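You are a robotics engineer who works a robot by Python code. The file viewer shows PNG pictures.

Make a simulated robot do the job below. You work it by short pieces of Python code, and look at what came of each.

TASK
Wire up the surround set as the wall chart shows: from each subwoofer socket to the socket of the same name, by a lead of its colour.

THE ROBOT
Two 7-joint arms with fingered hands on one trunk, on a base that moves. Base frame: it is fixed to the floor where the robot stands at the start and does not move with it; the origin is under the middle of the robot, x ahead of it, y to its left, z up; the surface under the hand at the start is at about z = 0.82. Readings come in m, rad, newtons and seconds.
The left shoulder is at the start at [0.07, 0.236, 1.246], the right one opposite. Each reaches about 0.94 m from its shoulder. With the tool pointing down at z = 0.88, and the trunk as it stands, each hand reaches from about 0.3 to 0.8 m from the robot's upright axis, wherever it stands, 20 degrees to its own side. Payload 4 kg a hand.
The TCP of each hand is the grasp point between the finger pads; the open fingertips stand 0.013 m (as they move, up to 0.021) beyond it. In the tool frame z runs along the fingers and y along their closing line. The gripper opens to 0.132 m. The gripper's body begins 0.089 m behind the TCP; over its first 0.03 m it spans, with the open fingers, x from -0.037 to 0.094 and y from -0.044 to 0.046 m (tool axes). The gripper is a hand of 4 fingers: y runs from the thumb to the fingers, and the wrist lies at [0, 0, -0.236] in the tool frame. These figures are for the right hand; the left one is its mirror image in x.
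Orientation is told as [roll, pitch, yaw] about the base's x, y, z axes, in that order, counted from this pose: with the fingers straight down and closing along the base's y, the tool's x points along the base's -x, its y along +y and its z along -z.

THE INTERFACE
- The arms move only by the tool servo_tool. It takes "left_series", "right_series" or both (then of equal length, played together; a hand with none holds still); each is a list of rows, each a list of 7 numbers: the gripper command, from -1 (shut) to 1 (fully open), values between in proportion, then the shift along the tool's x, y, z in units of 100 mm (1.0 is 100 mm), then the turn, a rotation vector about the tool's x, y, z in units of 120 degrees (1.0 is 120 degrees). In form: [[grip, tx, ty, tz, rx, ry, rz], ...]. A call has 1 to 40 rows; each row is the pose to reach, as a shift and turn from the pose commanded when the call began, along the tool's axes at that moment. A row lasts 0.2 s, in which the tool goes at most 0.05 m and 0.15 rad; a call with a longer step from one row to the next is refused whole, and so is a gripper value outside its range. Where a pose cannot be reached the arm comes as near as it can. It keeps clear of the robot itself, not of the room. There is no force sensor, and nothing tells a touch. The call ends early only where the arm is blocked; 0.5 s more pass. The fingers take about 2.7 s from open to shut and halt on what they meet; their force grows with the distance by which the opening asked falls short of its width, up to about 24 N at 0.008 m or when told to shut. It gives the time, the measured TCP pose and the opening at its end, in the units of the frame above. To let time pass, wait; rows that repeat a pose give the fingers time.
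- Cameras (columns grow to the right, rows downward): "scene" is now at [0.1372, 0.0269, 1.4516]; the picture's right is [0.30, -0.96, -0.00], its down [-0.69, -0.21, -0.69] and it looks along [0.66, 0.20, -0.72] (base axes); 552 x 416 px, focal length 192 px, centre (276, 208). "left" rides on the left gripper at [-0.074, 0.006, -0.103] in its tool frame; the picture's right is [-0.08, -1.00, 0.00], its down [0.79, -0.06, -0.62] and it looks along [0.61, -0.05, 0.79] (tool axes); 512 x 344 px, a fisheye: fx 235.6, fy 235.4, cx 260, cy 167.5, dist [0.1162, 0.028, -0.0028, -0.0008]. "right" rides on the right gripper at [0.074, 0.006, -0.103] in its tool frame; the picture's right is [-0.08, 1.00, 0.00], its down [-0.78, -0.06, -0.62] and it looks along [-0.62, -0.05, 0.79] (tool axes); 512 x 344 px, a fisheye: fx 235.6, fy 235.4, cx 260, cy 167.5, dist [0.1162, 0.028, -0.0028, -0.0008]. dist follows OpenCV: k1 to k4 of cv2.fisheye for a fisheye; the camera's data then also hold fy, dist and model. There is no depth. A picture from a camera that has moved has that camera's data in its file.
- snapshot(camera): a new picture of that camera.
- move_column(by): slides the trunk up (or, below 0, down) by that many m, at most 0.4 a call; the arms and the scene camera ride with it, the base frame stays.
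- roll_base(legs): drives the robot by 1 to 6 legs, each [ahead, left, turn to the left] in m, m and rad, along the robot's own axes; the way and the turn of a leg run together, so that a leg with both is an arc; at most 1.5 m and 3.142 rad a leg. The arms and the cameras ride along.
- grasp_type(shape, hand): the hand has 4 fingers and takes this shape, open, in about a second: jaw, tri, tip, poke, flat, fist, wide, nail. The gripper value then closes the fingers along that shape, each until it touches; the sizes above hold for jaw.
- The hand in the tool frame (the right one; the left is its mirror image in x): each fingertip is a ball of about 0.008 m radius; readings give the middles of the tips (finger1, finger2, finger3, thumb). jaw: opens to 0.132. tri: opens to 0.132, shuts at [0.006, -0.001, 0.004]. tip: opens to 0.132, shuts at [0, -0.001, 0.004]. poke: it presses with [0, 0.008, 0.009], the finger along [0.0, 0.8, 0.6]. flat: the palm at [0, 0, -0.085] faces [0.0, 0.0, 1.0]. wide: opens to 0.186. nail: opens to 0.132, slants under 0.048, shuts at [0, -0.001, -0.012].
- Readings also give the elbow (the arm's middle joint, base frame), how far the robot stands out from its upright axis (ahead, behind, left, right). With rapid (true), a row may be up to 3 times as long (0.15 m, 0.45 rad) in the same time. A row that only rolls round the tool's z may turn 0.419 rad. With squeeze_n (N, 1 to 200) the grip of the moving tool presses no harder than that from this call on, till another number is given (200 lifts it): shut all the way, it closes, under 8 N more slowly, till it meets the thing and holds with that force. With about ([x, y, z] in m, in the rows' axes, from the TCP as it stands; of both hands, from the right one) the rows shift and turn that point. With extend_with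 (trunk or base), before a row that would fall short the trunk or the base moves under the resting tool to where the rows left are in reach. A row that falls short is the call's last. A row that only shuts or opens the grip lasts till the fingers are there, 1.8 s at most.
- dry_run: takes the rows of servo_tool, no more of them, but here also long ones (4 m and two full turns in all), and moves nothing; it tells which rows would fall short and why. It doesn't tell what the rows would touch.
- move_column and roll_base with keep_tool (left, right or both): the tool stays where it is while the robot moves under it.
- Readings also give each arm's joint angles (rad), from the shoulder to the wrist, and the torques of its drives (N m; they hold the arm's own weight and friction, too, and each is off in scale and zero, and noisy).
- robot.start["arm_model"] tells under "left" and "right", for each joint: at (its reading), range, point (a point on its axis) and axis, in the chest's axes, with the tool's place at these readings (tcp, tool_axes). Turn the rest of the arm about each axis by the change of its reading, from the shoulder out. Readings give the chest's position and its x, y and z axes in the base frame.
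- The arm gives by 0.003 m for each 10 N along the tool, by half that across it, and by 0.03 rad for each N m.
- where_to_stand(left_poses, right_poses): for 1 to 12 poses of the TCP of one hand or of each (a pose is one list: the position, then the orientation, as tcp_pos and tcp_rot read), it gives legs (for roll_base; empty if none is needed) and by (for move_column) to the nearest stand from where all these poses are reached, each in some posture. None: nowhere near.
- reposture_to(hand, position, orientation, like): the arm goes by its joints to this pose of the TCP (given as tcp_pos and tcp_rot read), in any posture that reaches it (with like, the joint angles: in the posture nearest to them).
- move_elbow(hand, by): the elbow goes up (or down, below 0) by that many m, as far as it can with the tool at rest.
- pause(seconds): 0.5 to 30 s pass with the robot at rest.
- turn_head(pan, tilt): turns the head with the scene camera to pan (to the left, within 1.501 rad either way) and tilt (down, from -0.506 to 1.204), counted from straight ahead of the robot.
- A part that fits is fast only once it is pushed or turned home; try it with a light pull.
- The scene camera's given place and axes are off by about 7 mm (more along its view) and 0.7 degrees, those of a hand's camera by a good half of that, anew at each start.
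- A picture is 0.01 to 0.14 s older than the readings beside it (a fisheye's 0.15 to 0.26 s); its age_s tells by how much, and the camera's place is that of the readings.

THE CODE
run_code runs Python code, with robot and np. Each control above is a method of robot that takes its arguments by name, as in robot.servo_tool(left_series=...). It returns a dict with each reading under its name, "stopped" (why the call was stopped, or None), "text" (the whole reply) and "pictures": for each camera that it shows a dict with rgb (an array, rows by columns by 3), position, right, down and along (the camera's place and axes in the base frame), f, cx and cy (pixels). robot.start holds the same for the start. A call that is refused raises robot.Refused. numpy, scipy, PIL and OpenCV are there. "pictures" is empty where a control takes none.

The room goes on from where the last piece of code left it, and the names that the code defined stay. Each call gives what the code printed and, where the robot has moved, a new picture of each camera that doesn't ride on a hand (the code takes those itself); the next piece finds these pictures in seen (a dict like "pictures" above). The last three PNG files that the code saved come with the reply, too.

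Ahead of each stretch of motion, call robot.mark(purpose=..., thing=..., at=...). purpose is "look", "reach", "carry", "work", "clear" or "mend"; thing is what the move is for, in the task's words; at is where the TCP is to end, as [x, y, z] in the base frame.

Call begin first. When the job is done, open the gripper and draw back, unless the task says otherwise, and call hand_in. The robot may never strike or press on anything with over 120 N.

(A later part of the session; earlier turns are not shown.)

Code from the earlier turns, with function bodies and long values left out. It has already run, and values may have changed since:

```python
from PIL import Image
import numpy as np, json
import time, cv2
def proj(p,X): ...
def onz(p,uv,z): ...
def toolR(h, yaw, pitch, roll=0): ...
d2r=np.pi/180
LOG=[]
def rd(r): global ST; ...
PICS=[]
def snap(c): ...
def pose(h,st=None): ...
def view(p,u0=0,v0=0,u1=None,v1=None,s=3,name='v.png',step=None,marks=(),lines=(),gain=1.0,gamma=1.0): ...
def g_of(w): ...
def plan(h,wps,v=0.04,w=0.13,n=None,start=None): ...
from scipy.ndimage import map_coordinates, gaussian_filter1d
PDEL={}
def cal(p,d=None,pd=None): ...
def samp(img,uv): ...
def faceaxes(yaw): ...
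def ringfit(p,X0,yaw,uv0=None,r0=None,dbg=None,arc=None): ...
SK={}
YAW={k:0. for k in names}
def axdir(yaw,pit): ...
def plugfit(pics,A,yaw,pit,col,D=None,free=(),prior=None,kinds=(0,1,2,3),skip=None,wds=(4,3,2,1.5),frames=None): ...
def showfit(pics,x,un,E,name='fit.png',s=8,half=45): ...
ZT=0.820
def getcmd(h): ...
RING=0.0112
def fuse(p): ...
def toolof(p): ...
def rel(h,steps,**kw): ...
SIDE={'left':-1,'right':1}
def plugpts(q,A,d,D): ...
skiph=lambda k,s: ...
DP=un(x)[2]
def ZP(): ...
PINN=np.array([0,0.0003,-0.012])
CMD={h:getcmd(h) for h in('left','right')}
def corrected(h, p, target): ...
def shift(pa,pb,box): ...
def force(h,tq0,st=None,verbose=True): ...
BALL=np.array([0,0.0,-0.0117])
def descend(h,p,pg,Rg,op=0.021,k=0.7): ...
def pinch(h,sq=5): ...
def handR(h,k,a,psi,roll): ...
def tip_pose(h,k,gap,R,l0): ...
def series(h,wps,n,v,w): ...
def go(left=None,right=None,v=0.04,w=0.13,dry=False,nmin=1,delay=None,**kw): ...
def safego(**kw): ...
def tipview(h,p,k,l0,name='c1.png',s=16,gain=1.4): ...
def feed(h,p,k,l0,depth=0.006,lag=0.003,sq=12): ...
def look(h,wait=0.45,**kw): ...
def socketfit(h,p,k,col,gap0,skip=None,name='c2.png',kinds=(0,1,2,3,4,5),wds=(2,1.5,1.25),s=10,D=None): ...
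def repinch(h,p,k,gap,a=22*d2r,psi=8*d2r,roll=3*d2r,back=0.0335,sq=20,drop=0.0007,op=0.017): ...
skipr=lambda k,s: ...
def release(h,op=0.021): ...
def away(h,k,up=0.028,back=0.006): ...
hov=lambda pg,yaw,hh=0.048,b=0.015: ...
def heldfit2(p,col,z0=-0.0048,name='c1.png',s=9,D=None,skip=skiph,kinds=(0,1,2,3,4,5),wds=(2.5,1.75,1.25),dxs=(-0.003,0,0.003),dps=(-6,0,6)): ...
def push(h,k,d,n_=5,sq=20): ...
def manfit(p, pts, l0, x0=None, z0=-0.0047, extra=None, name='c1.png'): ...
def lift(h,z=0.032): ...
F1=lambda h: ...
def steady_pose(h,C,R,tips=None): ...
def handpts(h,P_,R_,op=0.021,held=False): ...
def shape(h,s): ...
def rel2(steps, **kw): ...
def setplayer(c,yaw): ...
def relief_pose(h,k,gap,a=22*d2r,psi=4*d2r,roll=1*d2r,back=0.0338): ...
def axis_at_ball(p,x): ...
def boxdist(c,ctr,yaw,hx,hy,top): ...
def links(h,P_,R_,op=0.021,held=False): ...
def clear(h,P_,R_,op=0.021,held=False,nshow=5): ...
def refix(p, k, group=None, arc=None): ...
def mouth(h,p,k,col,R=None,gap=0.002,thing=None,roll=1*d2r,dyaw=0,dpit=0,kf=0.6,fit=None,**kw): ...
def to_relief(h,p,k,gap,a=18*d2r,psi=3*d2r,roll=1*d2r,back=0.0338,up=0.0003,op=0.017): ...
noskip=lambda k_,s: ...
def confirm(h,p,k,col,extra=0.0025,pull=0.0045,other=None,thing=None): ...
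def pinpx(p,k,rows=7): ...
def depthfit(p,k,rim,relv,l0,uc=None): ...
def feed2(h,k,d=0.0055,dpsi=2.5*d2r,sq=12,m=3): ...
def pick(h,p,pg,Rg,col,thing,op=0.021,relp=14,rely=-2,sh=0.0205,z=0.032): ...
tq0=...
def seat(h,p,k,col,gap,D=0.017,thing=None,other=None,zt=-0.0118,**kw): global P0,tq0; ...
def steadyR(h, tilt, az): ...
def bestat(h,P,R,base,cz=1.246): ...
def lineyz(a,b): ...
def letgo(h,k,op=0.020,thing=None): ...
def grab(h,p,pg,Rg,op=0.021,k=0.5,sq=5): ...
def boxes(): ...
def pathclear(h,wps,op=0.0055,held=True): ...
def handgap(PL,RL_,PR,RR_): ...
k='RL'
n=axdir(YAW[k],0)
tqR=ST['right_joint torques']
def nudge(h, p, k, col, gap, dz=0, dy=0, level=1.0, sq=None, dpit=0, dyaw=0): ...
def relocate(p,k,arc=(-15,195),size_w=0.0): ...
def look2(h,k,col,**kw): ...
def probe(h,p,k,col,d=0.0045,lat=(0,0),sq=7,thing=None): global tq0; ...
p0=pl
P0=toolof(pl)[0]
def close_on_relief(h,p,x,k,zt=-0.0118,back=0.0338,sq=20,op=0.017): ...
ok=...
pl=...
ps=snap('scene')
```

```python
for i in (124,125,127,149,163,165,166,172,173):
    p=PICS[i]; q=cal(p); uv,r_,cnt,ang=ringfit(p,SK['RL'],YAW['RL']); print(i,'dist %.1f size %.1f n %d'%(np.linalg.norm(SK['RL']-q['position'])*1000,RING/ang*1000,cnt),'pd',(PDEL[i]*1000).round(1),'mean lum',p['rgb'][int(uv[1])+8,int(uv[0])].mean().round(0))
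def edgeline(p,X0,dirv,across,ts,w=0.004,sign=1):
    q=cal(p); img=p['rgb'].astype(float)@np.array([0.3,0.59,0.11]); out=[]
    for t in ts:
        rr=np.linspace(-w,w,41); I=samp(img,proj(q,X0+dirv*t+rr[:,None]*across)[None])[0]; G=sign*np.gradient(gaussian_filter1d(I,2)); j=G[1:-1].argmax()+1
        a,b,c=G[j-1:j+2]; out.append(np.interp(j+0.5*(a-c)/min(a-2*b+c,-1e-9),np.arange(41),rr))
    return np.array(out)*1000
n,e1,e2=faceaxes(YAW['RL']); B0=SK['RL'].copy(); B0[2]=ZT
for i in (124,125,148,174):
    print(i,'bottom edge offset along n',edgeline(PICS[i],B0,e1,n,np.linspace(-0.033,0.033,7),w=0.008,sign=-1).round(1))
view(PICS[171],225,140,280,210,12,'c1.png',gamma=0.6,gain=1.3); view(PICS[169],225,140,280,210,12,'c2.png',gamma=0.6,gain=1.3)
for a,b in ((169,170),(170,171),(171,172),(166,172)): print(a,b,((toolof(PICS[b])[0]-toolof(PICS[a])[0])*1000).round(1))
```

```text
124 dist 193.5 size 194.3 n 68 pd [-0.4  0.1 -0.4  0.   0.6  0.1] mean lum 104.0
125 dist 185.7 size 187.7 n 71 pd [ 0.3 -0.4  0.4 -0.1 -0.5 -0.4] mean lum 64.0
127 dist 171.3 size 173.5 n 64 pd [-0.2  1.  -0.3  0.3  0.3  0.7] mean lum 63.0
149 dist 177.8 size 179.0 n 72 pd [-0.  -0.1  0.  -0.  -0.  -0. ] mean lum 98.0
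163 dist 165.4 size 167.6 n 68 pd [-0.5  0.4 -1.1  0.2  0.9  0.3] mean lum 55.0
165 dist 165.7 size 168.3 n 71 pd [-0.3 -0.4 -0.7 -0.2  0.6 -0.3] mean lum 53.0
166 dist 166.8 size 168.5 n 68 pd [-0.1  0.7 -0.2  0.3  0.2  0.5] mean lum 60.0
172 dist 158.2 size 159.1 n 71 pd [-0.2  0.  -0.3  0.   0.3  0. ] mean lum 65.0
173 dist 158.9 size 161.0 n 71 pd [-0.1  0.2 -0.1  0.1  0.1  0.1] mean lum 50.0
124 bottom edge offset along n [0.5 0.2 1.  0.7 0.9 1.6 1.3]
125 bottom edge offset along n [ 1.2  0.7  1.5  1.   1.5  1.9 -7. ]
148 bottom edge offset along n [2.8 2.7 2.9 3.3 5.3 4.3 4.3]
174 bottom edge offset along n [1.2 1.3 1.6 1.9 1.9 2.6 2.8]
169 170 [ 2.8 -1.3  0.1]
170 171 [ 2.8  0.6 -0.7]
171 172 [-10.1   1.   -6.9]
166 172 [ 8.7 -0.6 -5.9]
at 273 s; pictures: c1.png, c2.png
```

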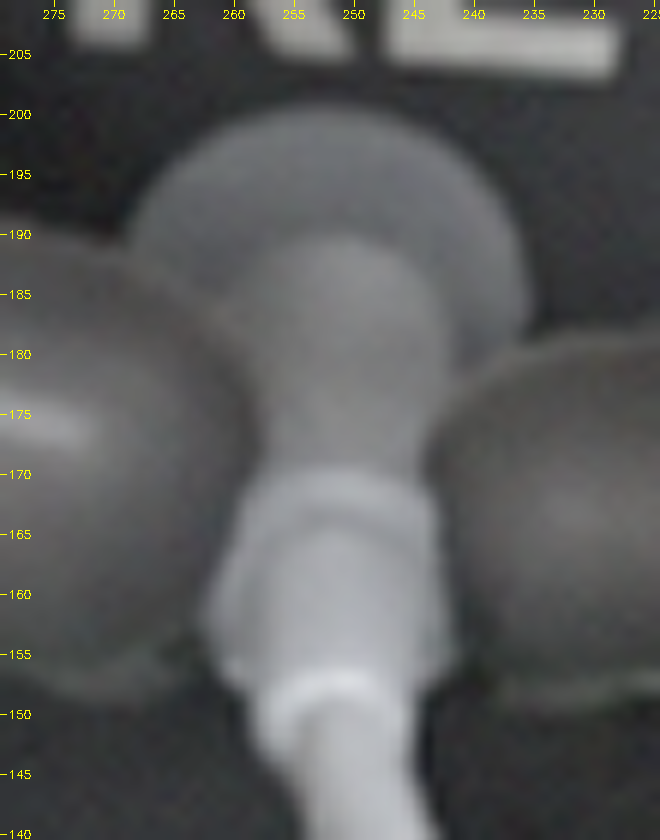

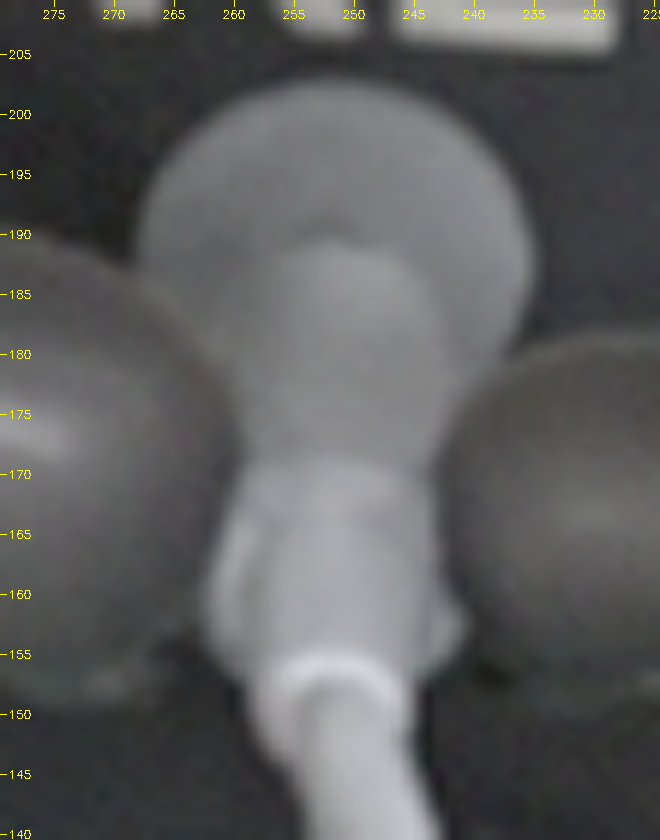

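```python
for i,l in enumerate(LOG):
    if 30<l.get('time',0)<92 and 'left_opening' in l: print(i,round(l['time'],1),'L',l['left_opening'],np.round(l['left_tcp_pos'],3).tolist(),l['left_fingertips'][0][1],'R',l['right_opening'],np.round(l['right_tcp_pos'],4).tolist(),l['right_fingertips'][0][1],l['right_joint torques'][3])
pl=look('left',wait=0,keep=False); relocate(pl,'RL')
A0=onz(cal(pl),(283,83),ZT+0.006)
x,un,E=plugfit([pl,PICS[173]],A0,10*d2r,-0.08,'grey',D=DP,kinds=(0,1,2,3,4,5),prior=lambda x:[(x[4]+0.05)/0.1,(x[2]-ZP())/0.0004]); showfit([pl,PICS[173]],x,un,E,'c1.png',7,36); g1a=x
```

```text
15 32.5 L 0.0053 [0.719, 0.215, 0.99] 0.0902 R 0.0209 [0.8407, -0.0547, 0.8675] 0.102 -2.08
16 34.7 L 0.0053 [0.719, 0.215, 0.99] 0.0902 R 0.0207 [0.8592, -0.0508, 0.8184] 0.102 -2.23
17 36.6 L 0.0053 [0.719, 0.215, 0.99] 0.0902 R 0.0062 [0.8579, -0.0502, 0.821] 0.0988 -2.94
18 38.2 L 0.0053 [0.719, 0.215, 0.99] 0.0902 R 0.0062 [0.8478, -0.0482, 0.8637] 0.0901 -2.56
19 41.4 L 0.0052 [0.558, 0.33, 1.121] 0.0902 R 0.0045 [0.6302, -0.07, 1.1189] 0.0895 -3.41
20 44.8 L 0.0052 [0.598, 0.73, 1.122] 0.0902 R 0.0052 [0.668, 0.3306, 1.1202] 0.0909 -2.89
21 47.4 L 0.0042 [0.601, 0.704, 0.862] 0.0848 R 0.0052 [0.6678, 0.3303, 1.1204] 0.0909 -3.38
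22 48.9 L 0.0042 [0.626, 0.7, 0.862] 0.091 R 0.0052 [0.6679, 0.3304, 1.1203] 0.0909 -3.3
23 49.9 L 0.0042 [0.632, 0.703, 0.864] 0.091 R 0.0054 [0.6677, 0.3304, 1.1204] 0.0909 -3.44
24 51.2 L 0.0041 [0.636, 0.702, 0.862] 0.078 R 0.0054 [0.6679, 0.3303, 1.1203] 0.0909 -3.29
25 52.1 L 0.0044 [0.642, 0.702, 0.861] 0.0781 R 0.0054 [0.6679, 0.3305, 1.1202] 0.0909 -2.82
26 52.9 L 0.0042 [0.645, 0.701, 0.862] 0.0781 R 0.0054 [0.6678, 0.3302, 1.1203] 0.0909 -2.91
27 56.3 L 0.0018 [0.627, 0.701, 0.855] 0.087 R 0.0044 [0.6678, 0.3302, 1.1203] 0.0909 -3.48
28 57.2 L 0.0018 [0.63, 0.699, 0.855] 0.083 R 0.0044 [0.6684, 0.3308, 1.1189] 0.0909 -3.51
29 58.1 L 0.0019 [0.635, 0.7, 0.854] 0.0835 R 0.0044 [0.6688, 0.3306, 1.1187] 0.0909 -2.87
30 59.4 L 0.0018 [0.635, 0.699, 0.854] 0.0835 R 0.0044 [0.668, 0.3302, 1.1197] 0.0909 -3.36
31 60.4 L 0.0013 [0.634, 0.698, 0.855] 0.0835 R 0.0044 [0.6687, 0.3294, 1.1197] 0.0909 -2.87
32 61.8 L 0.0212 [0.634, 0.698, 0.857] 0.0995 R 0.0047 [0.6699, 0.3303, 1.1188] 0.0909 -3.14
33 66.1 L 0.0207 [0.801, 0.379, 0.868] 0.1009 R 0.005 [0.6351, 0.2003, 1.0095] 0.0909 -0.78
34 67.5 L 0.0262 [0.818, 0.388, 0.822] 0.1009 R 0.005 [0.635, 0.2001, 1.0096] 0.0909 -1.26
35 69.8 L 0.0051 [0.817, 0.385, 0.823] 0.0949 R 0.005 [0.6349, 0.1999, 1.0096] 0.0909 -1.31
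36 70.9 L 0.005 [0.815, 0.387, 0.846] 0.0833 R 0.005 [0.635, 0.2001, 1.0096] 0.0909 -1.19
37 75.2 L 0.0047 [0.701, 0.689, 0.976] 0.0833 R 0.0042 [0.8148, 0.4135, 0.8535] 0.0906 -2.29
38 76.4 L 0.0043 [0.701, 0.69, 0.976] 0.0833 R 0.0042 [0.8418, 0.4109, 0.8541] 0.0907 -3.0
39 77.9 L 0.0043 [0.7, 0.69, 0.976] 0.0833 R 0.0035 [0.8498, 0.4132, 0.8587] 0.0778 -6.14
40 81.7 L 0.0043 [0.701, 0.69, 0.976] 0.0833 R 0.0019 [0.8379, 0.4127, 0.8542] 0.0839 -2.14
41 82.6 L 0.0043 [0.701, 0.691, 0.975] 0.0833 R 0.0019 [0.8415, 0.413, 0.8529] 0.0779 -6.61
42 83.5 L 0.0043 [0.7, 0.691, 0.975] 0.0833 R 0.0022 [0.8461, 0.4137, 0.8531] 0.0779 -8.05
43 84.1 L 0.0043 [0.698, 0.692, 0.977] 0.0833 R 0.0025 [0.8466, 0.4137, 0.8529] 0.0779 -10.3
44 85.9 L 0.0043 [0.7, 0.693, 0.977] 0.0833 R 0.0011 [0.8458, 0.4137, 0.8539] 0.0779 -1.07
45 87.6 L 0.0043 [0.699, 0.692, 0.977] 0.0833 R 0.0214 [0.8462, 0.4142, 0.8535] 0.1025 -1.69
46 89.3 L 0.0042 [0.691, 0.73, 0.985] 0.0833 R 0.0212 [0.7721, 0.4972, 0.8678] 0.1025 -1.36
pic 176 no rings
pic 176 ring [249.7 188.4] n 49 others [] pd [-0.2 -0.2 -0.3 -0.1  0.3 -0.2] dist 142.9 by size 145.1
fit A [0.8237 0.8532 0.8252] yaw 12.5 pit -14.0 {} n 153 med 0.26 out 14 sd [0.18 0.04 0.21] [0.1 0.2]
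at 273 s; pictures: c1.png
```

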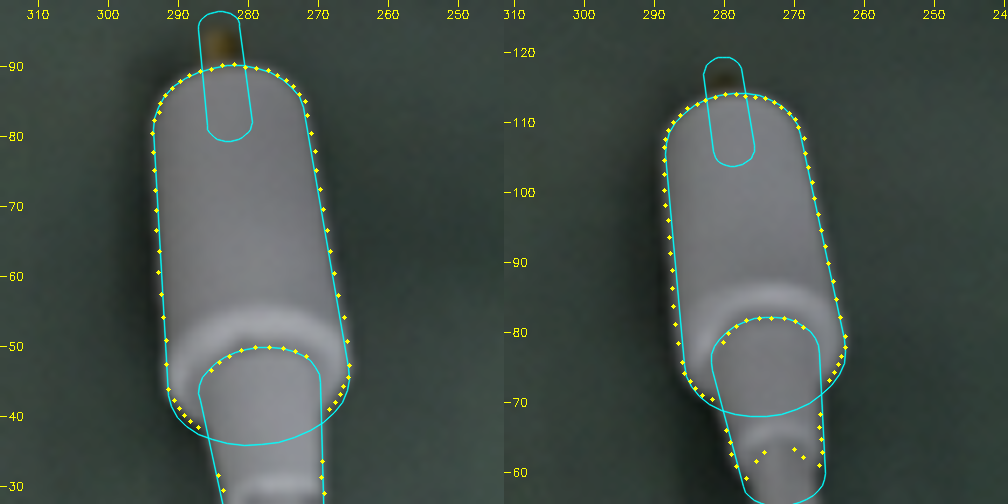

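```python
import inspect
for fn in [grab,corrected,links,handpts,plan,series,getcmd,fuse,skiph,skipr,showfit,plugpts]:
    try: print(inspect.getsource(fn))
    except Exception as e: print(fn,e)
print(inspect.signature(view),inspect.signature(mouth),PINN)
pl=look('left',keep=False); view(pl,s=2,name='v.png',gamma=0.8)
ps=snap('scene'); view(ps,s=2,name='c1.png')
pr=snap('right'); view(pr,s=2,name='c2.png',gamma=0.8)
print(ST['text'][:2500])
```

```text
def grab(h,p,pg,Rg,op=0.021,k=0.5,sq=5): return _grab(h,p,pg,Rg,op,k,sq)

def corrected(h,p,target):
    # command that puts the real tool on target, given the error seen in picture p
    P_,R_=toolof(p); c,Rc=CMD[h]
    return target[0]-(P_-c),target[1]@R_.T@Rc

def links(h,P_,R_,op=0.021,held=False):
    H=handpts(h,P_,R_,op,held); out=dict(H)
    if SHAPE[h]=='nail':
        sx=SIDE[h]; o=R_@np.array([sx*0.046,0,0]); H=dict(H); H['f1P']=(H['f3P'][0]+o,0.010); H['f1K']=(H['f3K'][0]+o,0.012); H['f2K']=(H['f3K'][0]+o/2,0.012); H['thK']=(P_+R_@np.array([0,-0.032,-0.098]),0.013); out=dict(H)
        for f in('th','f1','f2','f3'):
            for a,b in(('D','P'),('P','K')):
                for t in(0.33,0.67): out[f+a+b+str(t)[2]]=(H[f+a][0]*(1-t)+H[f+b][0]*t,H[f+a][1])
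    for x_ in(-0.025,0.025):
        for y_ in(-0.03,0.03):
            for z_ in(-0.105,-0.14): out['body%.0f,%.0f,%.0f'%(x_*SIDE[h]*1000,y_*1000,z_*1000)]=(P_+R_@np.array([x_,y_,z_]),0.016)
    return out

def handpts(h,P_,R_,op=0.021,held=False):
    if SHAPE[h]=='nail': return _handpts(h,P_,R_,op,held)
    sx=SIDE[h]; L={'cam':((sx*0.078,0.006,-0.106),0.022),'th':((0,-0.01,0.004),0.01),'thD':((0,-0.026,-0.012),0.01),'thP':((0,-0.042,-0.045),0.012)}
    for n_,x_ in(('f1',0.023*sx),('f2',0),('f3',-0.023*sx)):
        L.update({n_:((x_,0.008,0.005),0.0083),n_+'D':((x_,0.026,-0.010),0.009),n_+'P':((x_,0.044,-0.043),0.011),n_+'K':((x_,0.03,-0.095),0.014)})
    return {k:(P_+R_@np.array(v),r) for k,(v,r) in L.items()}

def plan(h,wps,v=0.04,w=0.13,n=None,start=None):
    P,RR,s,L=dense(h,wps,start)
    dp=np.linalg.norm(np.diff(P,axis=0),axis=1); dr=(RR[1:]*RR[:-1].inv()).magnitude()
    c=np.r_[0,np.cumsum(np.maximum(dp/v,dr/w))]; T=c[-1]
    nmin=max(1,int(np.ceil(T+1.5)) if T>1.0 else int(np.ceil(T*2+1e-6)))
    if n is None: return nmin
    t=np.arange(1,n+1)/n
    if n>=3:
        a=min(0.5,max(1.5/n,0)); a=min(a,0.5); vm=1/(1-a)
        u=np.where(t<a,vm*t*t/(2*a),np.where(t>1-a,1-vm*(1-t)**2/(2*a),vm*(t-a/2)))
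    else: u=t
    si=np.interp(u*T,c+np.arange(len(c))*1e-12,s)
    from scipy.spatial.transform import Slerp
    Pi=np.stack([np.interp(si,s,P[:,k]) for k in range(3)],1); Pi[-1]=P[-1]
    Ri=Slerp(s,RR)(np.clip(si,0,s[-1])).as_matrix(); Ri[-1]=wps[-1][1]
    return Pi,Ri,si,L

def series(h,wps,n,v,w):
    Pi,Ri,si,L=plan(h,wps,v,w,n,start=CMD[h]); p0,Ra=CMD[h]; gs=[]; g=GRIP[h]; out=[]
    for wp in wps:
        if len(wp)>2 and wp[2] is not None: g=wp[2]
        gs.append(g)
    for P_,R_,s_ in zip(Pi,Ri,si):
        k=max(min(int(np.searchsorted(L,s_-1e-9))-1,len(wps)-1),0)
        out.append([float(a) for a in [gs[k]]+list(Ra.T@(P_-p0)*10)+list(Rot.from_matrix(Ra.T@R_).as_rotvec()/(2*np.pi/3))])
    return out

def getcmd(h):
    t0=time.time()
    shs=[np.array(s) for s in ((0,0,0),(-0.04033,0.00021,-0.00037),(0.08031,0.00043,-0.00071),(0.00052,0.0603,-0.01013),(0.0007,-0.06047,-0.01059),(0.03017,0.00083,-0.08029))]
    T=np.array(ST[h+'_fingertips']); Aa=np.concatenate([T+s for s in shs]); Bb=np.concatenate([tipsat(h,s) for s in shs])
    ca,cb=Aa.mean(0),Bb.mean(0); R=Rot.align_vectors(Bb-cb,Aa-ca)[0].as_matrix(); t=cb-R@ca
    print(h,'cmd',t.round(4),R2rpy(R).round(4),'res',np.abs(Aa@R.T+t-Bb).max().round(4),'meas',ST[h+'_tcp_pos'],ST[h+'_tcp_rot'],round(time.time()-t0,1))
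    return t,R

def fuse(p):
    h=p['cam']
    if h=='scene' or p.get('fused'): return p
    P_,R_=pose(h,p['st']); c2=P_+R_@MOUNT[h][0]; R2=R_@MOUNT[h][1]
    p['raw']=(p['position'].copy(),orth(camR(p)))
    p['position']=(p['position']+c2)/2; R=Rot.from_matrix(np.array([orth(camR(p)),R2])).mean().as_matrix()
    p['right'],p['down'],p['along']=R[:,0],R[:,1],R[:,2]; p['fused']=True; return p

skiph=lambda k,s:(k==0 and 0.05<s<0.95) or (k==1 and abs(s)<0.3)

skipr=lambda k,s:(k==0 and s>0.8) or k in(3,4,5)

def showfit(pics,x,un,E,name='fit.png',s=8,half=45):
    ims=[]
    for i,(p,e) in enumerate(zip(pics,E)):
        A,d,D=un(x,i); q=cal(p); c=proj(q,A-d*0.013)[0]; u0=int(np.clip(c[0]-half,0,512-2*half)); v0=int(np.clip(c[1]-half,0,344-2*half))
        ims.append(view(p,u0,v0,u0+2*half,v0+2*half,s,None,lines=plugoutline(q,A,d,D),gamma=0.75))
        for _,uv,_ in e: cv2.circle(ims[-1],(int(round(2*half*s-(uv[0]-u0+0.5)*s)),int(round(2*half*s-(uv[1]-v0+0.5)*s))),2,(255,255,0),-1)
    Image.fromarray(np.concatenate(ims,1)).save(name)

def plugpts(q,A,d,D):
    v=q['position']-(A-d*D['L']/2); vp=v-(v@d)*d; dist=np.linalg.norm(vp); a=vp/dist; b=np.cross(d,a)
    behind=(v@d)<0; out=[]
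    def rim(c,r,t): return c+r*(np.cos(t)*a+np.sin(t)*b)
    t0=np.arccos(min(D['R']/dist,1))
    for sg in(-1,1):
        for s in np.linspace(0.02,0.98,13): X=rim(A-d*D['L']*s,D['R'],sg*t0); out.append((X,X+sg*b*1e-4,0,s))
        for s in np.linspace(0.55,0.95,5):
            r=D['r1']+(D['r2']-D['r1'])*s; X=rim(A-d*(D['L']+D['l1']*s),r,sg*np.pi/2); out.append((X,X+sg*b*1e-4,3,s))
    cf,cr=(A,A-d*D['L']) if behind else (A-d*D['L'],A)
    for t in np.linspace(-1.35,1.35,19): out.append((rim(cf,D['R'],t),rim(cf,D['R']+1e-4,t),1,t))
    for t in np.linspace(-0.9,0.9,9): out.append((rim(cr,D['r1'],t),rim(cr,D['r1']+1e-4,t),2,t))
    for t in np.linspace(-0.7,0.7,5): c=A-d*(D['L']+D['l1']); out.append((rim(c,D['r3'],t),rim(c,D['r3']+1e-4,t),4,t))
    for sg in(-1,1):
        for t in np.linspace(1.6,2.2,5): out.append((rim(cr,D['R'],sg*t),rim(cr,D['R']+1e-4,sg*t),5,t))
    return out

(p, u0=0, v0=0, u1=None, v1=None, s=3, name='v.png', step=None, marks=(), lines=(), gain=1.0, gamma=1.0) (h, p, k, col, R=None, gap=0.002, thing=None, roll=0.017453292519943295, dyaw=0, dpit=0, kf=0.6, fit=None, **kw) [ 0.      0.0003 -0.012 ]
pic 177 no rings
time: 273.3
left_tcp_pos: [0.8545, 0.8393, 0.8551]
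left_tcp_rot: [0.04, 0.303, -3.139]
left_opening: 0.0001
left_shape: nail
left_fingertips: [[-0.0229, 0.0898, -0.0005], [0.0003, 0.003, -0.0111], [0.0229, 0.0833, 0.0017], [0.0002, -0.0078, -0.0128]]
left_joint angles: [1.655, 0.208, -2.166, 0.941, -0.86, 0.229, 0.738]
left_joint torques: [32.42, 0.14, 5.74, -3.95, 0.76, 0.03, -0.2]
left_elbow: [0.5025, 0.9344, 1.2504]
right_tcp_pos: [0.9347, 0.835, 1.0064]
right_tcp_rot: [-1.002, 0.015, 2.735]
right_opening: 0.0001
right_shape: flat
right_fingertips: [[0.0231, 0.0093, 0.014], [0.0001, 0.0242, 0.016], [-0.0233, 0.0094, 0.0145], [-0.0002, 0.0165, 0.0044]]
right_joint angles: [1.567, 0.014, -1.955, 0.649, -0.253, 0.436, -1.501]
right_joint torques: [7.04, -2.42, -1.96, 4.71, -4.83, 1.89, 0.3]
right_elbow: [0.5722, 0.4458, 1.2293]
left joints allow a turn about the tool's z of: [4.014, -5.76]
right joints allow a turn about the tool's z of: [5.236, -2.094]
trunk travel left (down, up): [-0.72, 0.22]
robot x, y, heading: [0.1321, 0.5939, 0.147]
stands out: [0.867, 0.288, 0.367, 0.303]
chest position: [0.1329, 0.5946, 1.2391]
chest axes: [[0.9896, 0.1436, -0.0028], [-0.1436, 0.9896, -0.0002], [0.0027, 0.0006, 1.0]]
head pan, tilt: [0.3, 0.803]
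at 273 s; pictures: v.png, c1.png, c2.png
```

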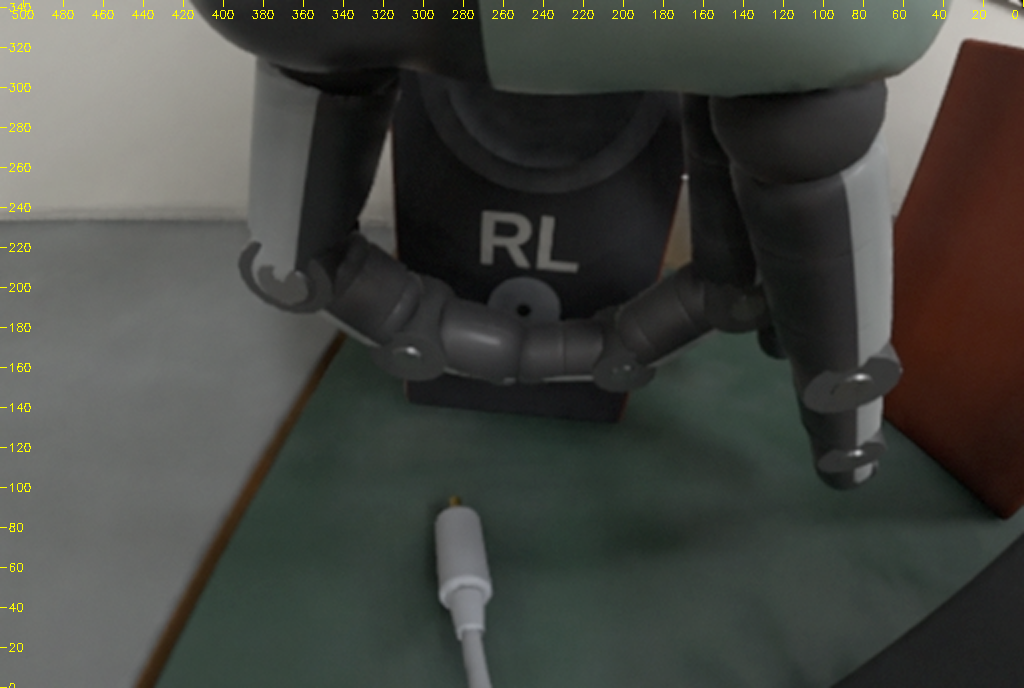

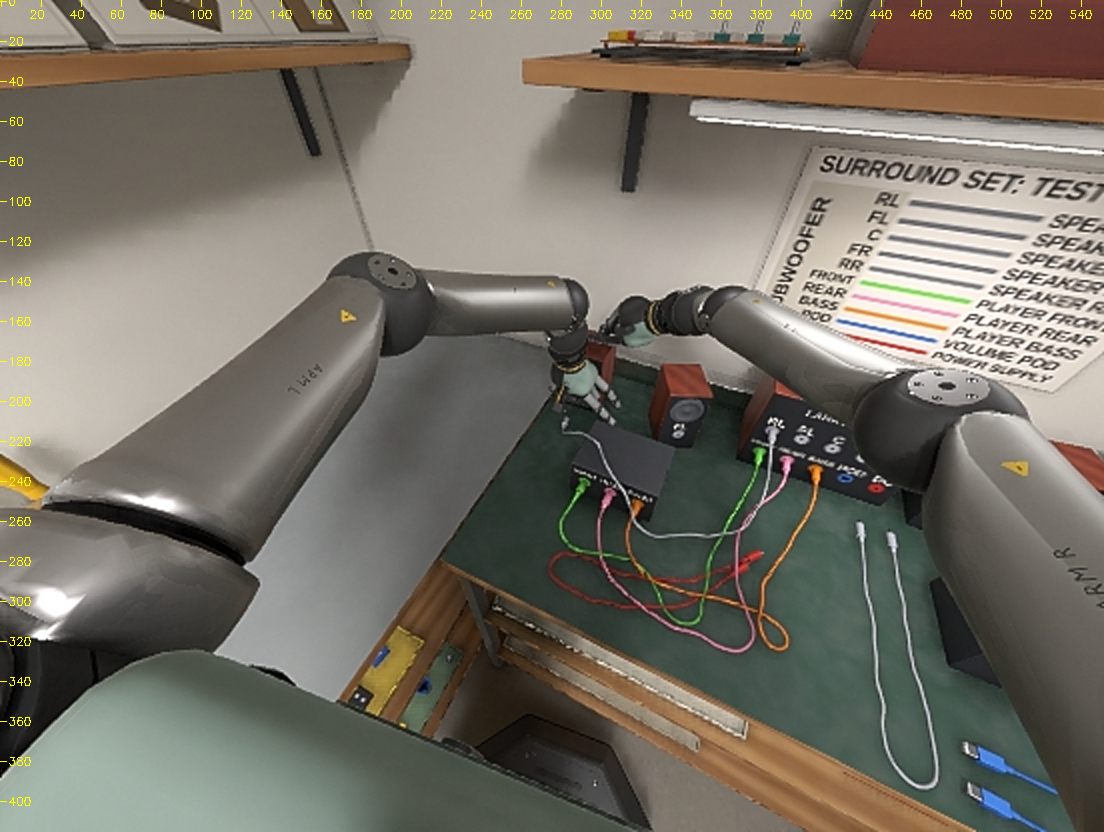

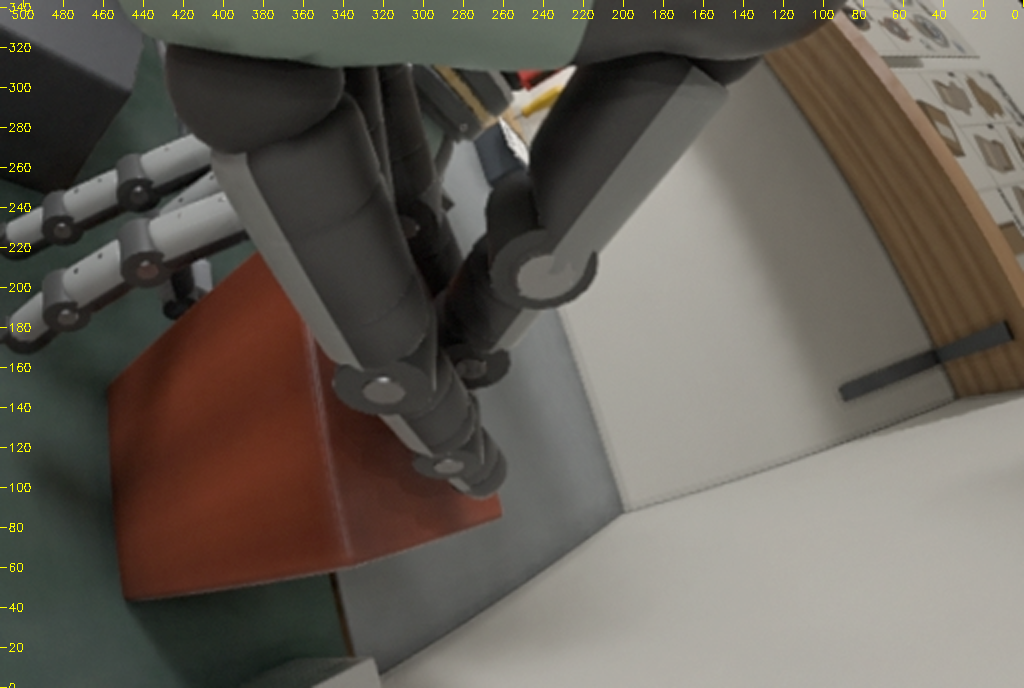

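```python
for p in PICS[125:177]:
    h=p['cam']
    if h=='scene': continue
    s=p['st']; P_,R_=toolof(p) if p.get('fused') else pose(h,s)
    k_='sRL' if abs(P_[1]-0.4625)<0.02 else 'RL' if abs(P_[1]-0.84)<0.02 else None
    if k_ and abs(P_[2]-SK[k_][2])<0.02:
        print(p['id'],h,k_,'t',s['time'],'ball from face %.1f'%((SK[k_]-P_-R_@BALL)@axdir(YAW[k_],0)*1000),'open',s[h+'_opening'],'rot',s[h+'_tcp_rot'],'tq',s[h+'_joint torques'])
```

```text
125 left RL t 177.1 ball from face 62.2 open 0.0202 rot [0.069, 0.312, -2.953] tq [28.09, -0.36, 8.25, -1.08, 0.85, -0.08, -0.15]
127 left RL t 181.5 ball from face 51.8 open 0.0055 rot [0.052, 0.261, -2.986] tq [28.0, -0.83, 6.97, -2.11, 0.67, -0.01, -0.07]
139 left sRL t 208.3 ball from face 46.1 open 0.006 rot [0.03, 0.16, 3.088] tq [32.66, 1.2, 6.44, -4.05, 0.42, -0.01, -0.13]
140 left sRL t 209.2 ball from face 35.1 open 0.006 rot [0.037, 0.136, 3.089] tq [32.63, 1.2, 6.08, -4.09, 0.52, -0.02, -0.1]
141 left sRL t 210.6 ball from face 31.3 open 0.004 rot [0.034, 0.134, 3.092] tq [34.14, 1.05, 5.83, -4.86, 0.71, -0.24, -0.15]
142 left sRL t 212.3 ball from face 27.4 open 0.0039 rot [0.036, 0.126, 3.053] tq [36.04, 0.87, 5.88, -6.18, 1.93, -0.72, -0.13]
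143 left sRL t 213.9 ball from face 39.8 open 0.0147 rot [0.031, 0.249, 3.046] tq [32.57, 0.95, 7.58, -2.52, 0.54, -0.15, -0.08]
144 left sRL t 215.6 ball from face 40.7 open 0.001 rot [0.031, 0.249, 3.046] tq [32.37, 0.48, 7.51, -3.19, 0.69, -0.08, -0.12]
145 left sRL t 217.1 ball from face 32.4 open 0.0017 rot [0.035, 0.251, 3.044] tq [40.13, 2.9, 8.27, -11.14, 4.18, -3.36, -0.15]
146 left sRL t 218.5 ball from face 34.8 open 0.001 rot [0.038, 0.258, 3.047] tq [29.48, -0.44, 7.59, 1.65, -0.62, 1.52, -0.15]
163 left RL t 261.1 ball from face 47.6 open 0.007 rot [0.037, 0.231, -3.139] tq [32.98, 0.37, 6.1, -4.75, 0.64, -0.18, -0.14]
165 left RL t 262.2 ball from face 47.8 open 0.0069 rot [0.037, 0.231, -3.139] tq [32.82, 0.03, 6.03, -4.3, 0.64, -0.09, -0.12]
166 left RL t 263.1 ball from face 48.8 open 0.0069 rot [0.037, 0.232, -3.139] tq [33.08, 0.64, 5.82, -4.62, 0.59, -0.05, -0.15]
167 left RL t 264.8 ball from face 38.8 open 0.0069 rot [0.03, 0.338, 3.126] tq [32.58, 0.37, 6.82, -3.77, 0.73, -0.23, -0.17]
168 left RL t 265.7 ball from face 37.0 open 0.0069 rot [0.028, 0.374, 3.099] tq [32.35, 0.6, 6.97, -4.63, 0.79, -0.22, -0.14]
169 left RL t 266.6 ball from face 37.4 open 0.0069 rot [0.028, 0.392, 3.097] tq [32.29, 0.52, 7.25, -3.71, 0.86, -0.21, -0.14]
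170 left RL t 267.5 ball from face 34.6 open 0.0065 rot [0.028, 0.392, 3.097] tq [33.38, 1.27, 7.47, -3.04, 0.88, -0.35, -0.12]
171 left RL t 268.6 ball from face 31.8 open 0.006 rot [0.027, 0.392, 3.096] tq [35.83, 0.81, 7.79, -6.62, 2.38, -1.51, -0.13]
172 left RL t 269.9 ball from face 40.9 open 0.0172 rot [0.04, 0.303, -3.139] tq [33.52, 0.3, 6.74, -3.59, 0.56, -0.13, -0.08]
173 left RL t 271.6 ball from face 40.7 open 0.0001 rot [0.04, 0.303, -3.139] tq [32.85, 0.54, 6.75, -3.53, 0.67, -0.1, -0.11]
174 left RL t 273.3 ball from face 22.5 open 0.0001 rot [0.04, 0.303, -3.139] tq [32.42, 0.14, 5.74, -3.95, 0.76, 0.03, -0.2]
176 left RL t 273.3 ball from face 22.7 open 0.0001 rot [0.04, 0.303, -3.139] tq [32.42, 0.14, 5.74, -3.95, 0.76, 0.03, -0.2]
at 273 s; pictures: none, as the robot has not moved
```

```python
def strip(ids,k,name,s=6):
    ims=[]
    for i in ids:
        p=PICS[i]; c=proj(cal(p),SK[k])[0]; u=int(c[0]); v=int(c[1])
        im=view(p,u-24,v-80,u+24,v+22,s,None,gamma=0.7,gain=1.2,step=20); cv2.putText(im,str(i),(100,im.shape[0]-8),0,0.6,(255,255,0),1); ims.append(im)
    Image.fromarray(np.concatenate(ims,1)).save(name)
strip([140,141,142,143,144,145],'sRL','c1.png',5); strip([168,169,170,171,172,173],'RL','c2.png',5)
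```

```text
at 273 s; pictures: c1.png, c2.png
```

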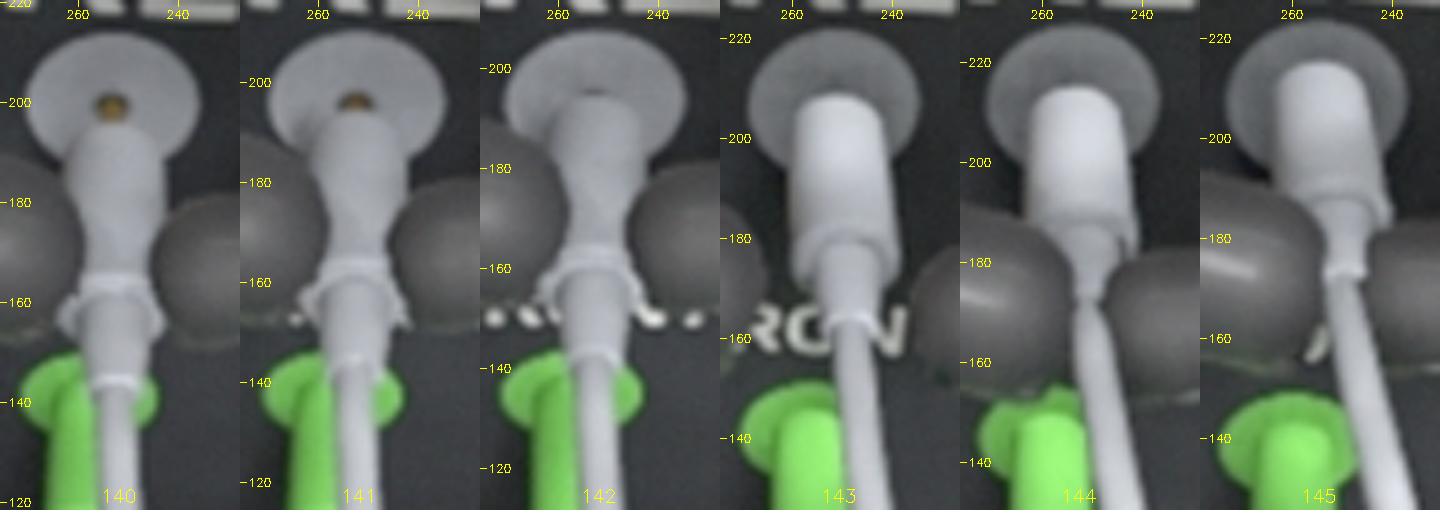

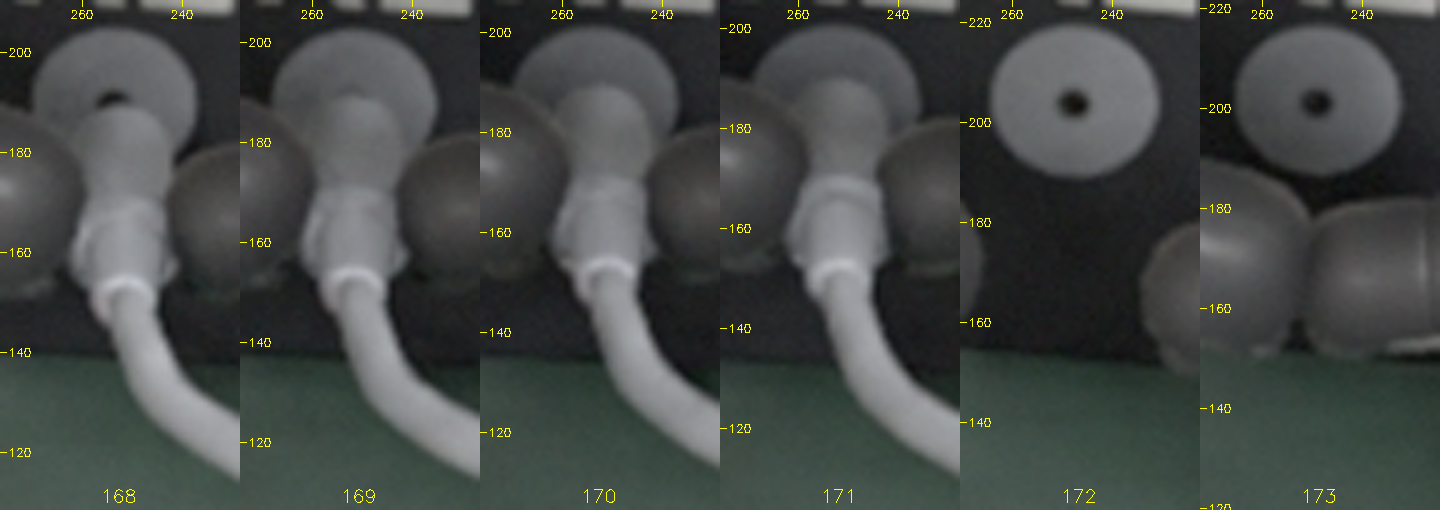

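```python
k='RL'; th='grey lead, plug for speaker RL'
def relief_pose(h,x,a,roll,dyaw,back=0.034):
    R=toolR(h,x[3]+dyaw,a,SIDE[h]*roll); c=x[:3]-back*axdir(x[3],x[4]); return c-R@BALL,R
for a_,dy_ in ((-3,0),(-3,6),(-3,9),(-6,6),(0,8)):
    pg,Rg=relief_pose('left',g1a,a_*d2r,3*d2r,dy_*d2r); print(a_,dy_,pg.round(4)); clear('left',pg,Rg,0.018); clear('left',pg,Rg,0.002,True); print(handgap(pg,Rg,*CMD['right']))
print(boxes()['pREAR'])
pg,Rg=relief_pose('left',g1a,-3*d2r,3*d2r,6*d2r)
ph=pg+np.array([0.004,0,0.034]); pathclear('left',[(ph,Rg)],0.018,False); go(left=[(ph,Rg,g_of(0.019))],v=0.025,dry=True)
view(ps,255,190,345,270,12,'c1.png',gamma=0.8)
```

```text
-3 0 [0.791  0.8453 0.8217]
clear pREAR: f1DP6 -2 f1DP3 -1 f1D 1
clear pREAR: f1DP3 -3 f1D -2 f1 1
(np.float64(0.047), 'body-25,30,-140', 'f3P')
-3 6 [0.7911 0.8453 0.8217]
clear pREAR: f1DP6 5 f1P 7 f1DP3 7 | RL: body-25,30,-140 29 body-25,30,-105 30 f3DP6 31
clear pREAR: f1DP3 4 f1DP6 6 f1D 7 | RL: body-25,30,-140 29 body-25,30,-105 30 f3DP3 31
(np.float64(0.048), 'body-25,30,-140', 'f3P')
-3 9 [0.7911 0.8452 0.8217]
clear pREAR: f1DP6 8 f1P 9 f1DP3 12 | RL: f3DP6 27 f3DP3 28 f3P 28
clear pREAR: f1DP3 8 f1DP6 8 f1D 11 | RL: f3DP3 28 body-25,30,-140 29 f3D 29
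(np.float64(0.048), 'body-25,30,-140', 'f3D')
-6 6 [0.7905 0.8451 0.8218]
clear pREAR: f1DP6 6 f1DP3 9 f1P 9 | RL: body-25,30,-140 23 body-25,30,-105 26 f3P 29
clear pREAR: f1DP3 5 f1DP6 7 f1D 7 | RL: body-25,30,-140 23 body-25,30,-105 26 f3DP6 31
(np.float64(0.043), 'body-25,30,-140', 'f3D')
0 8 [0.7917 0.8455 0.8217]
clear pREAR: f1DP6 5 f1P 6 f1DP3 9
clear pREAR: f1DP6 6 f1DP3 6 f1D 9 | RL: f3DP3 30 f3D 30 f3DP6 31
(np.float64(0.051), 'body-25,30,-140', 'f3P')
(array([0.71663425, 0.69412177, 0.8643    ]), np.float64(-0.03546610177553365), 0.06, 0.08, 0.904)
left path {'RL': (np.float64(0.011), 'f3PK3', [0.854, 0.839, 0.856]), 'pREAR': (np.float64(0.009), 'f1DP6', [0.795, 0.845, 0.856])}
6 rows; every row is in reach
left
at 273 s; pictures: scene, c1.png
```

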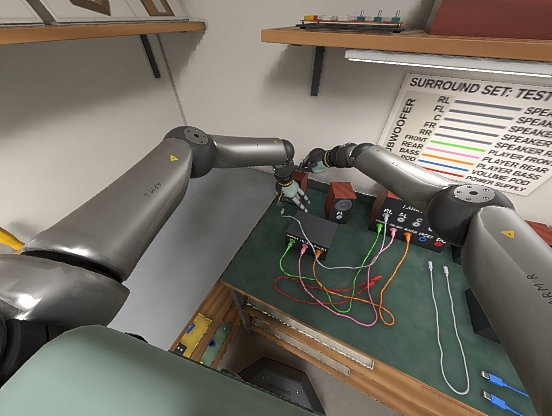

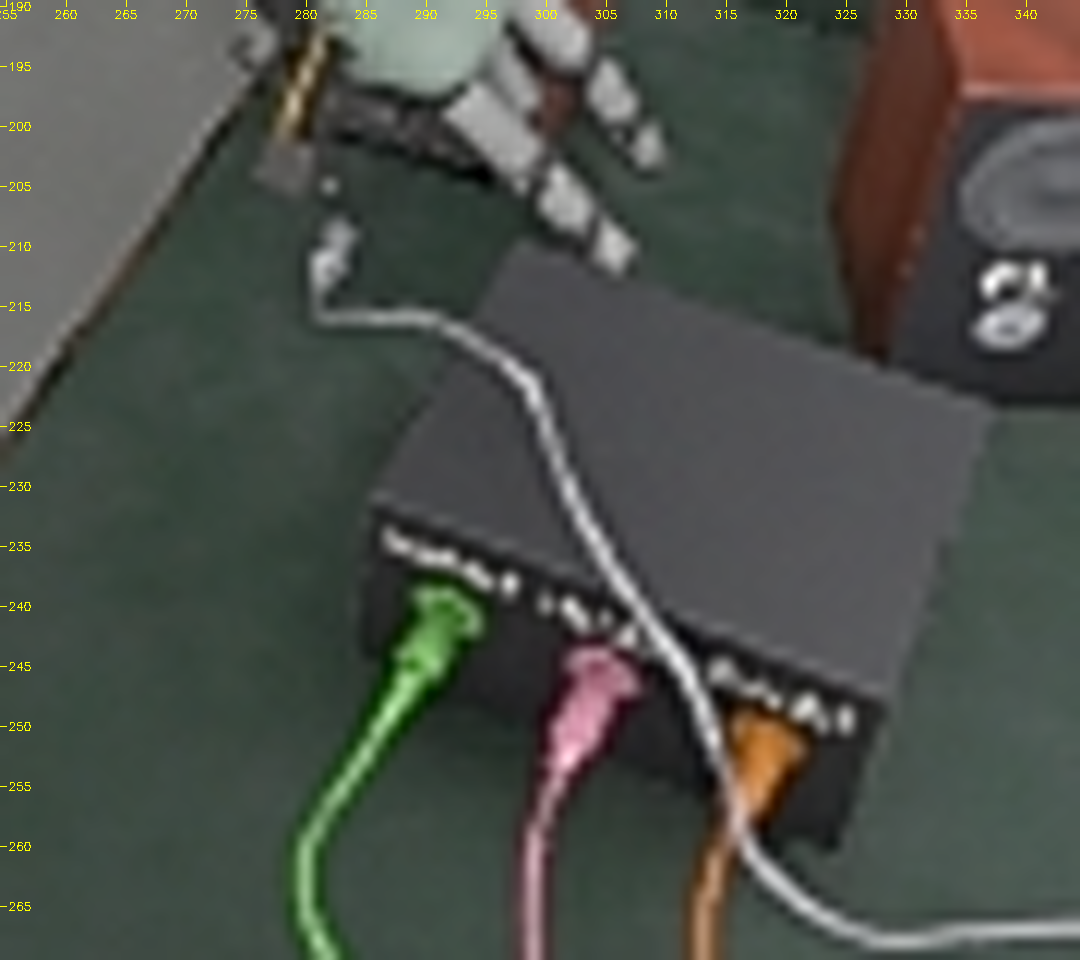

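```python
pg,Rg=relief_pose('left',g1a,-3*d2r,3*d2r,7*d2r)
robot.mark(purpose='mend',thing=th,at=[float(a) for a in pg])
ph=pg+np.array([0.004,0,0.030]); pA=pl
safego(left=[(ph,Rg,g_of(0.019))],v=0.025,squeeze_n=20)
pl=look('left',keep=False); view(pl,s=2,name='v.png',gamma=0.8)
x,un,E=plugfit([pl],g1a[:3],g1a[3],g1a[4],'grey',D=DP,kinds=(0,1,2,3,4,5),prior=lambda x:[(x[2]-g1a[2])/0.0004]); showfit([pl],x,un,E,'c1.png',10,42)
```

```text
6 rows; every row is in reach
left
left 6 rows; err mm [-0.8  0.8 -1.4] mrad [1. 4. 1.] open 0.019 tq [34.26, 0.22, 3.34, -5.23, 0.12, 0.22, -0.17] stopped None
pic 180 pd [-0.4  0.2 -0.7  0.1  0.7  0.2] {'RL': [0.1, -0.1]}
fit A [0.8228 0.8531 0.8255] yaw 12.3 pit -13.1 {} n 79 med 0.2 out 0 sd [0.29 0.09 0.35] [0.1 0.4]
at 276 s; pictures: scene, v.png, c1.png
```

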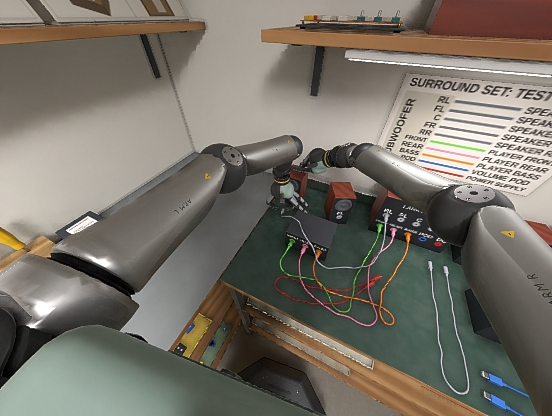

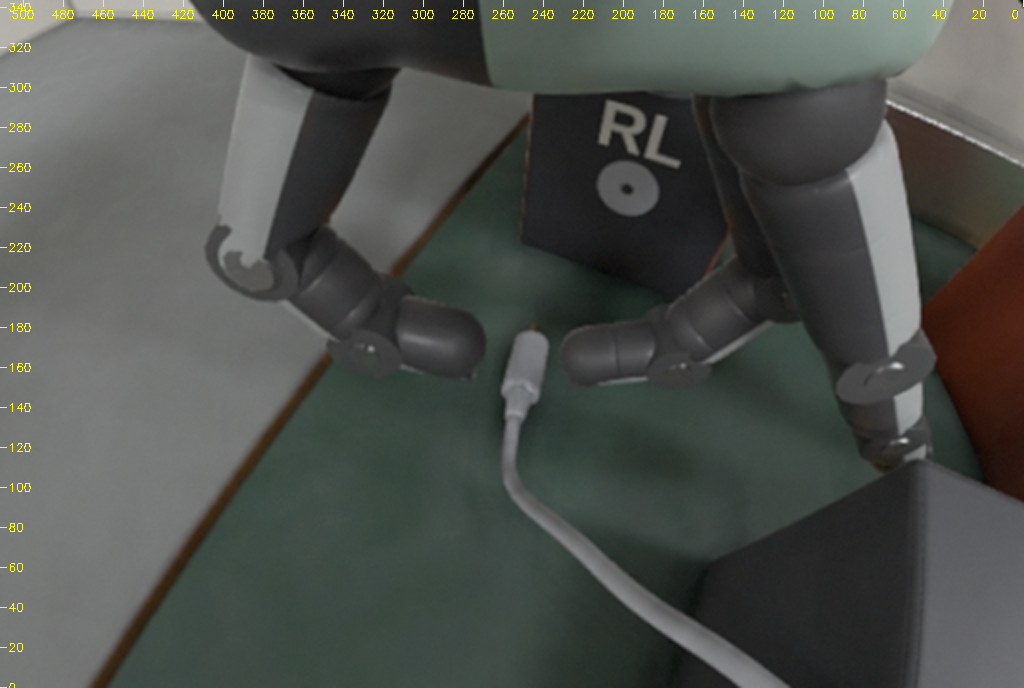

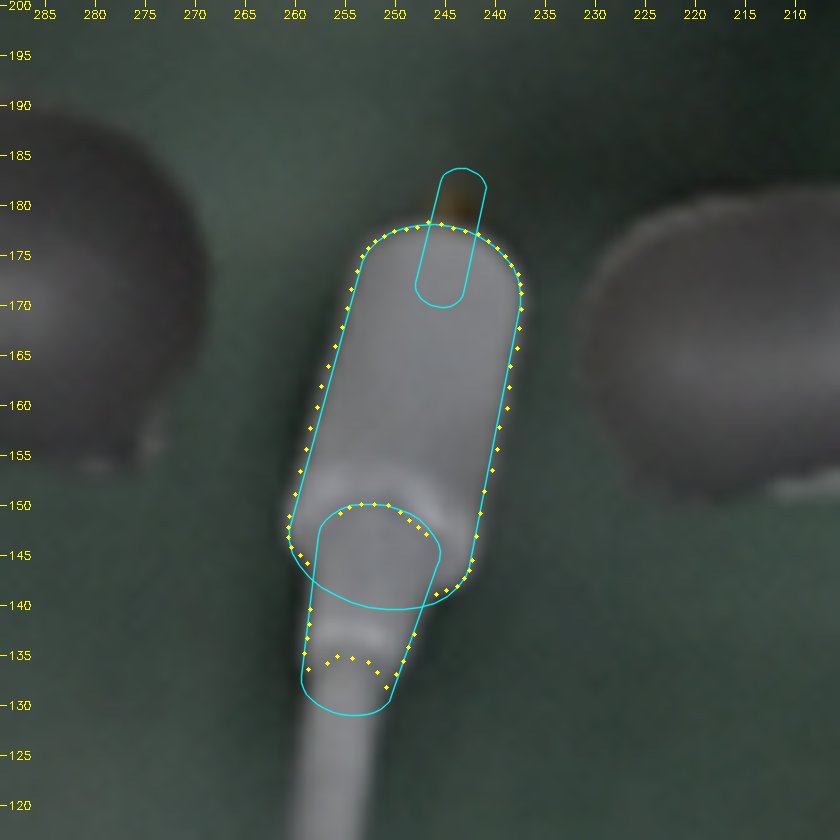

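```python
x,un,E=plugfit([pA,pl],x[:3],x[3],x[4],'grey',D=DP,kinds=(0,1,2,3,4,5),prior=lambda x:[(x[2]-0.8258)/0.0005]); g1a=x.copy()
pg,Rg=relief_pose('left',g1a,-3*d2r,3*d2r,6.5*d2r,back=0.0338); print(pg,'ball z',(pg+Rg@BALL)[2]-ZT); clear('left',pg,Rg,0.018)
off=toolof(pl)[0]-CMD['left'][0]; print(off.round(4))
t_=pg-0.6*off
safego(left=[(t_+np.array([0.001,0,0.012]),Rg,g_of(0.016)),(t_,Rg)],v=0.015,nmin=3)
pl=look('left',keep=False); view(pl,s=2,name='v.png',gamma=0.8)
x,un,E=plugfit([pl],g1a[:3],g1a[3],g1a[4],'grey',D=DP,kinds=(0,1,2,3,4,5),prior=lambda x:[(x[2]-g1a[2])/0.0005]); showfit([pl],x,un,E,'c1.png',10,42); axis_at_ball(pl,x)
```

```text
fit A [0.8231 0.8532 0.8263] yaw 12.5 pit -15.0 {} n 143 med 0.29 out 28 sd [0.2  0.05 0.25] [0.1 0.3]
[0.7908826  0.84534025 0.82332959] ball z 0.014997547465563033
clear pREAR: f1DP6 5 f1P 7 f1DP3 8 | RL: body-25,30,-140 29 f3DP6 30 body-25,30,-105 31
[-0.0007  0.0016 -0.0012]
4 rows; every row is in reach
left
left 4 rows; err mm [-1.5  1.6  0.3] mrad [-1.  6.  2.] open 0.0161 tq [34.19, 0.78, 3.83, -4.41, 0.22, 0.12, -0.09] stopped None
pic 181 pd [ 0.  -0.2 -0.  -0.1  0.  -0.2] {'RL': [-0.0, -0.0]}
fit A [0.8221 0.853  0.8263] yaw 12.4 pit -13.7 {} n 79 med 0.17 out 2 sd [0.36 0.1  0.34] [0.1 0.3]
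axis at ball plane [  0.    1.1 -10.3] ball behind shoulder 34.0
at 277 s; pictures: scene, v.png, c1.png
```

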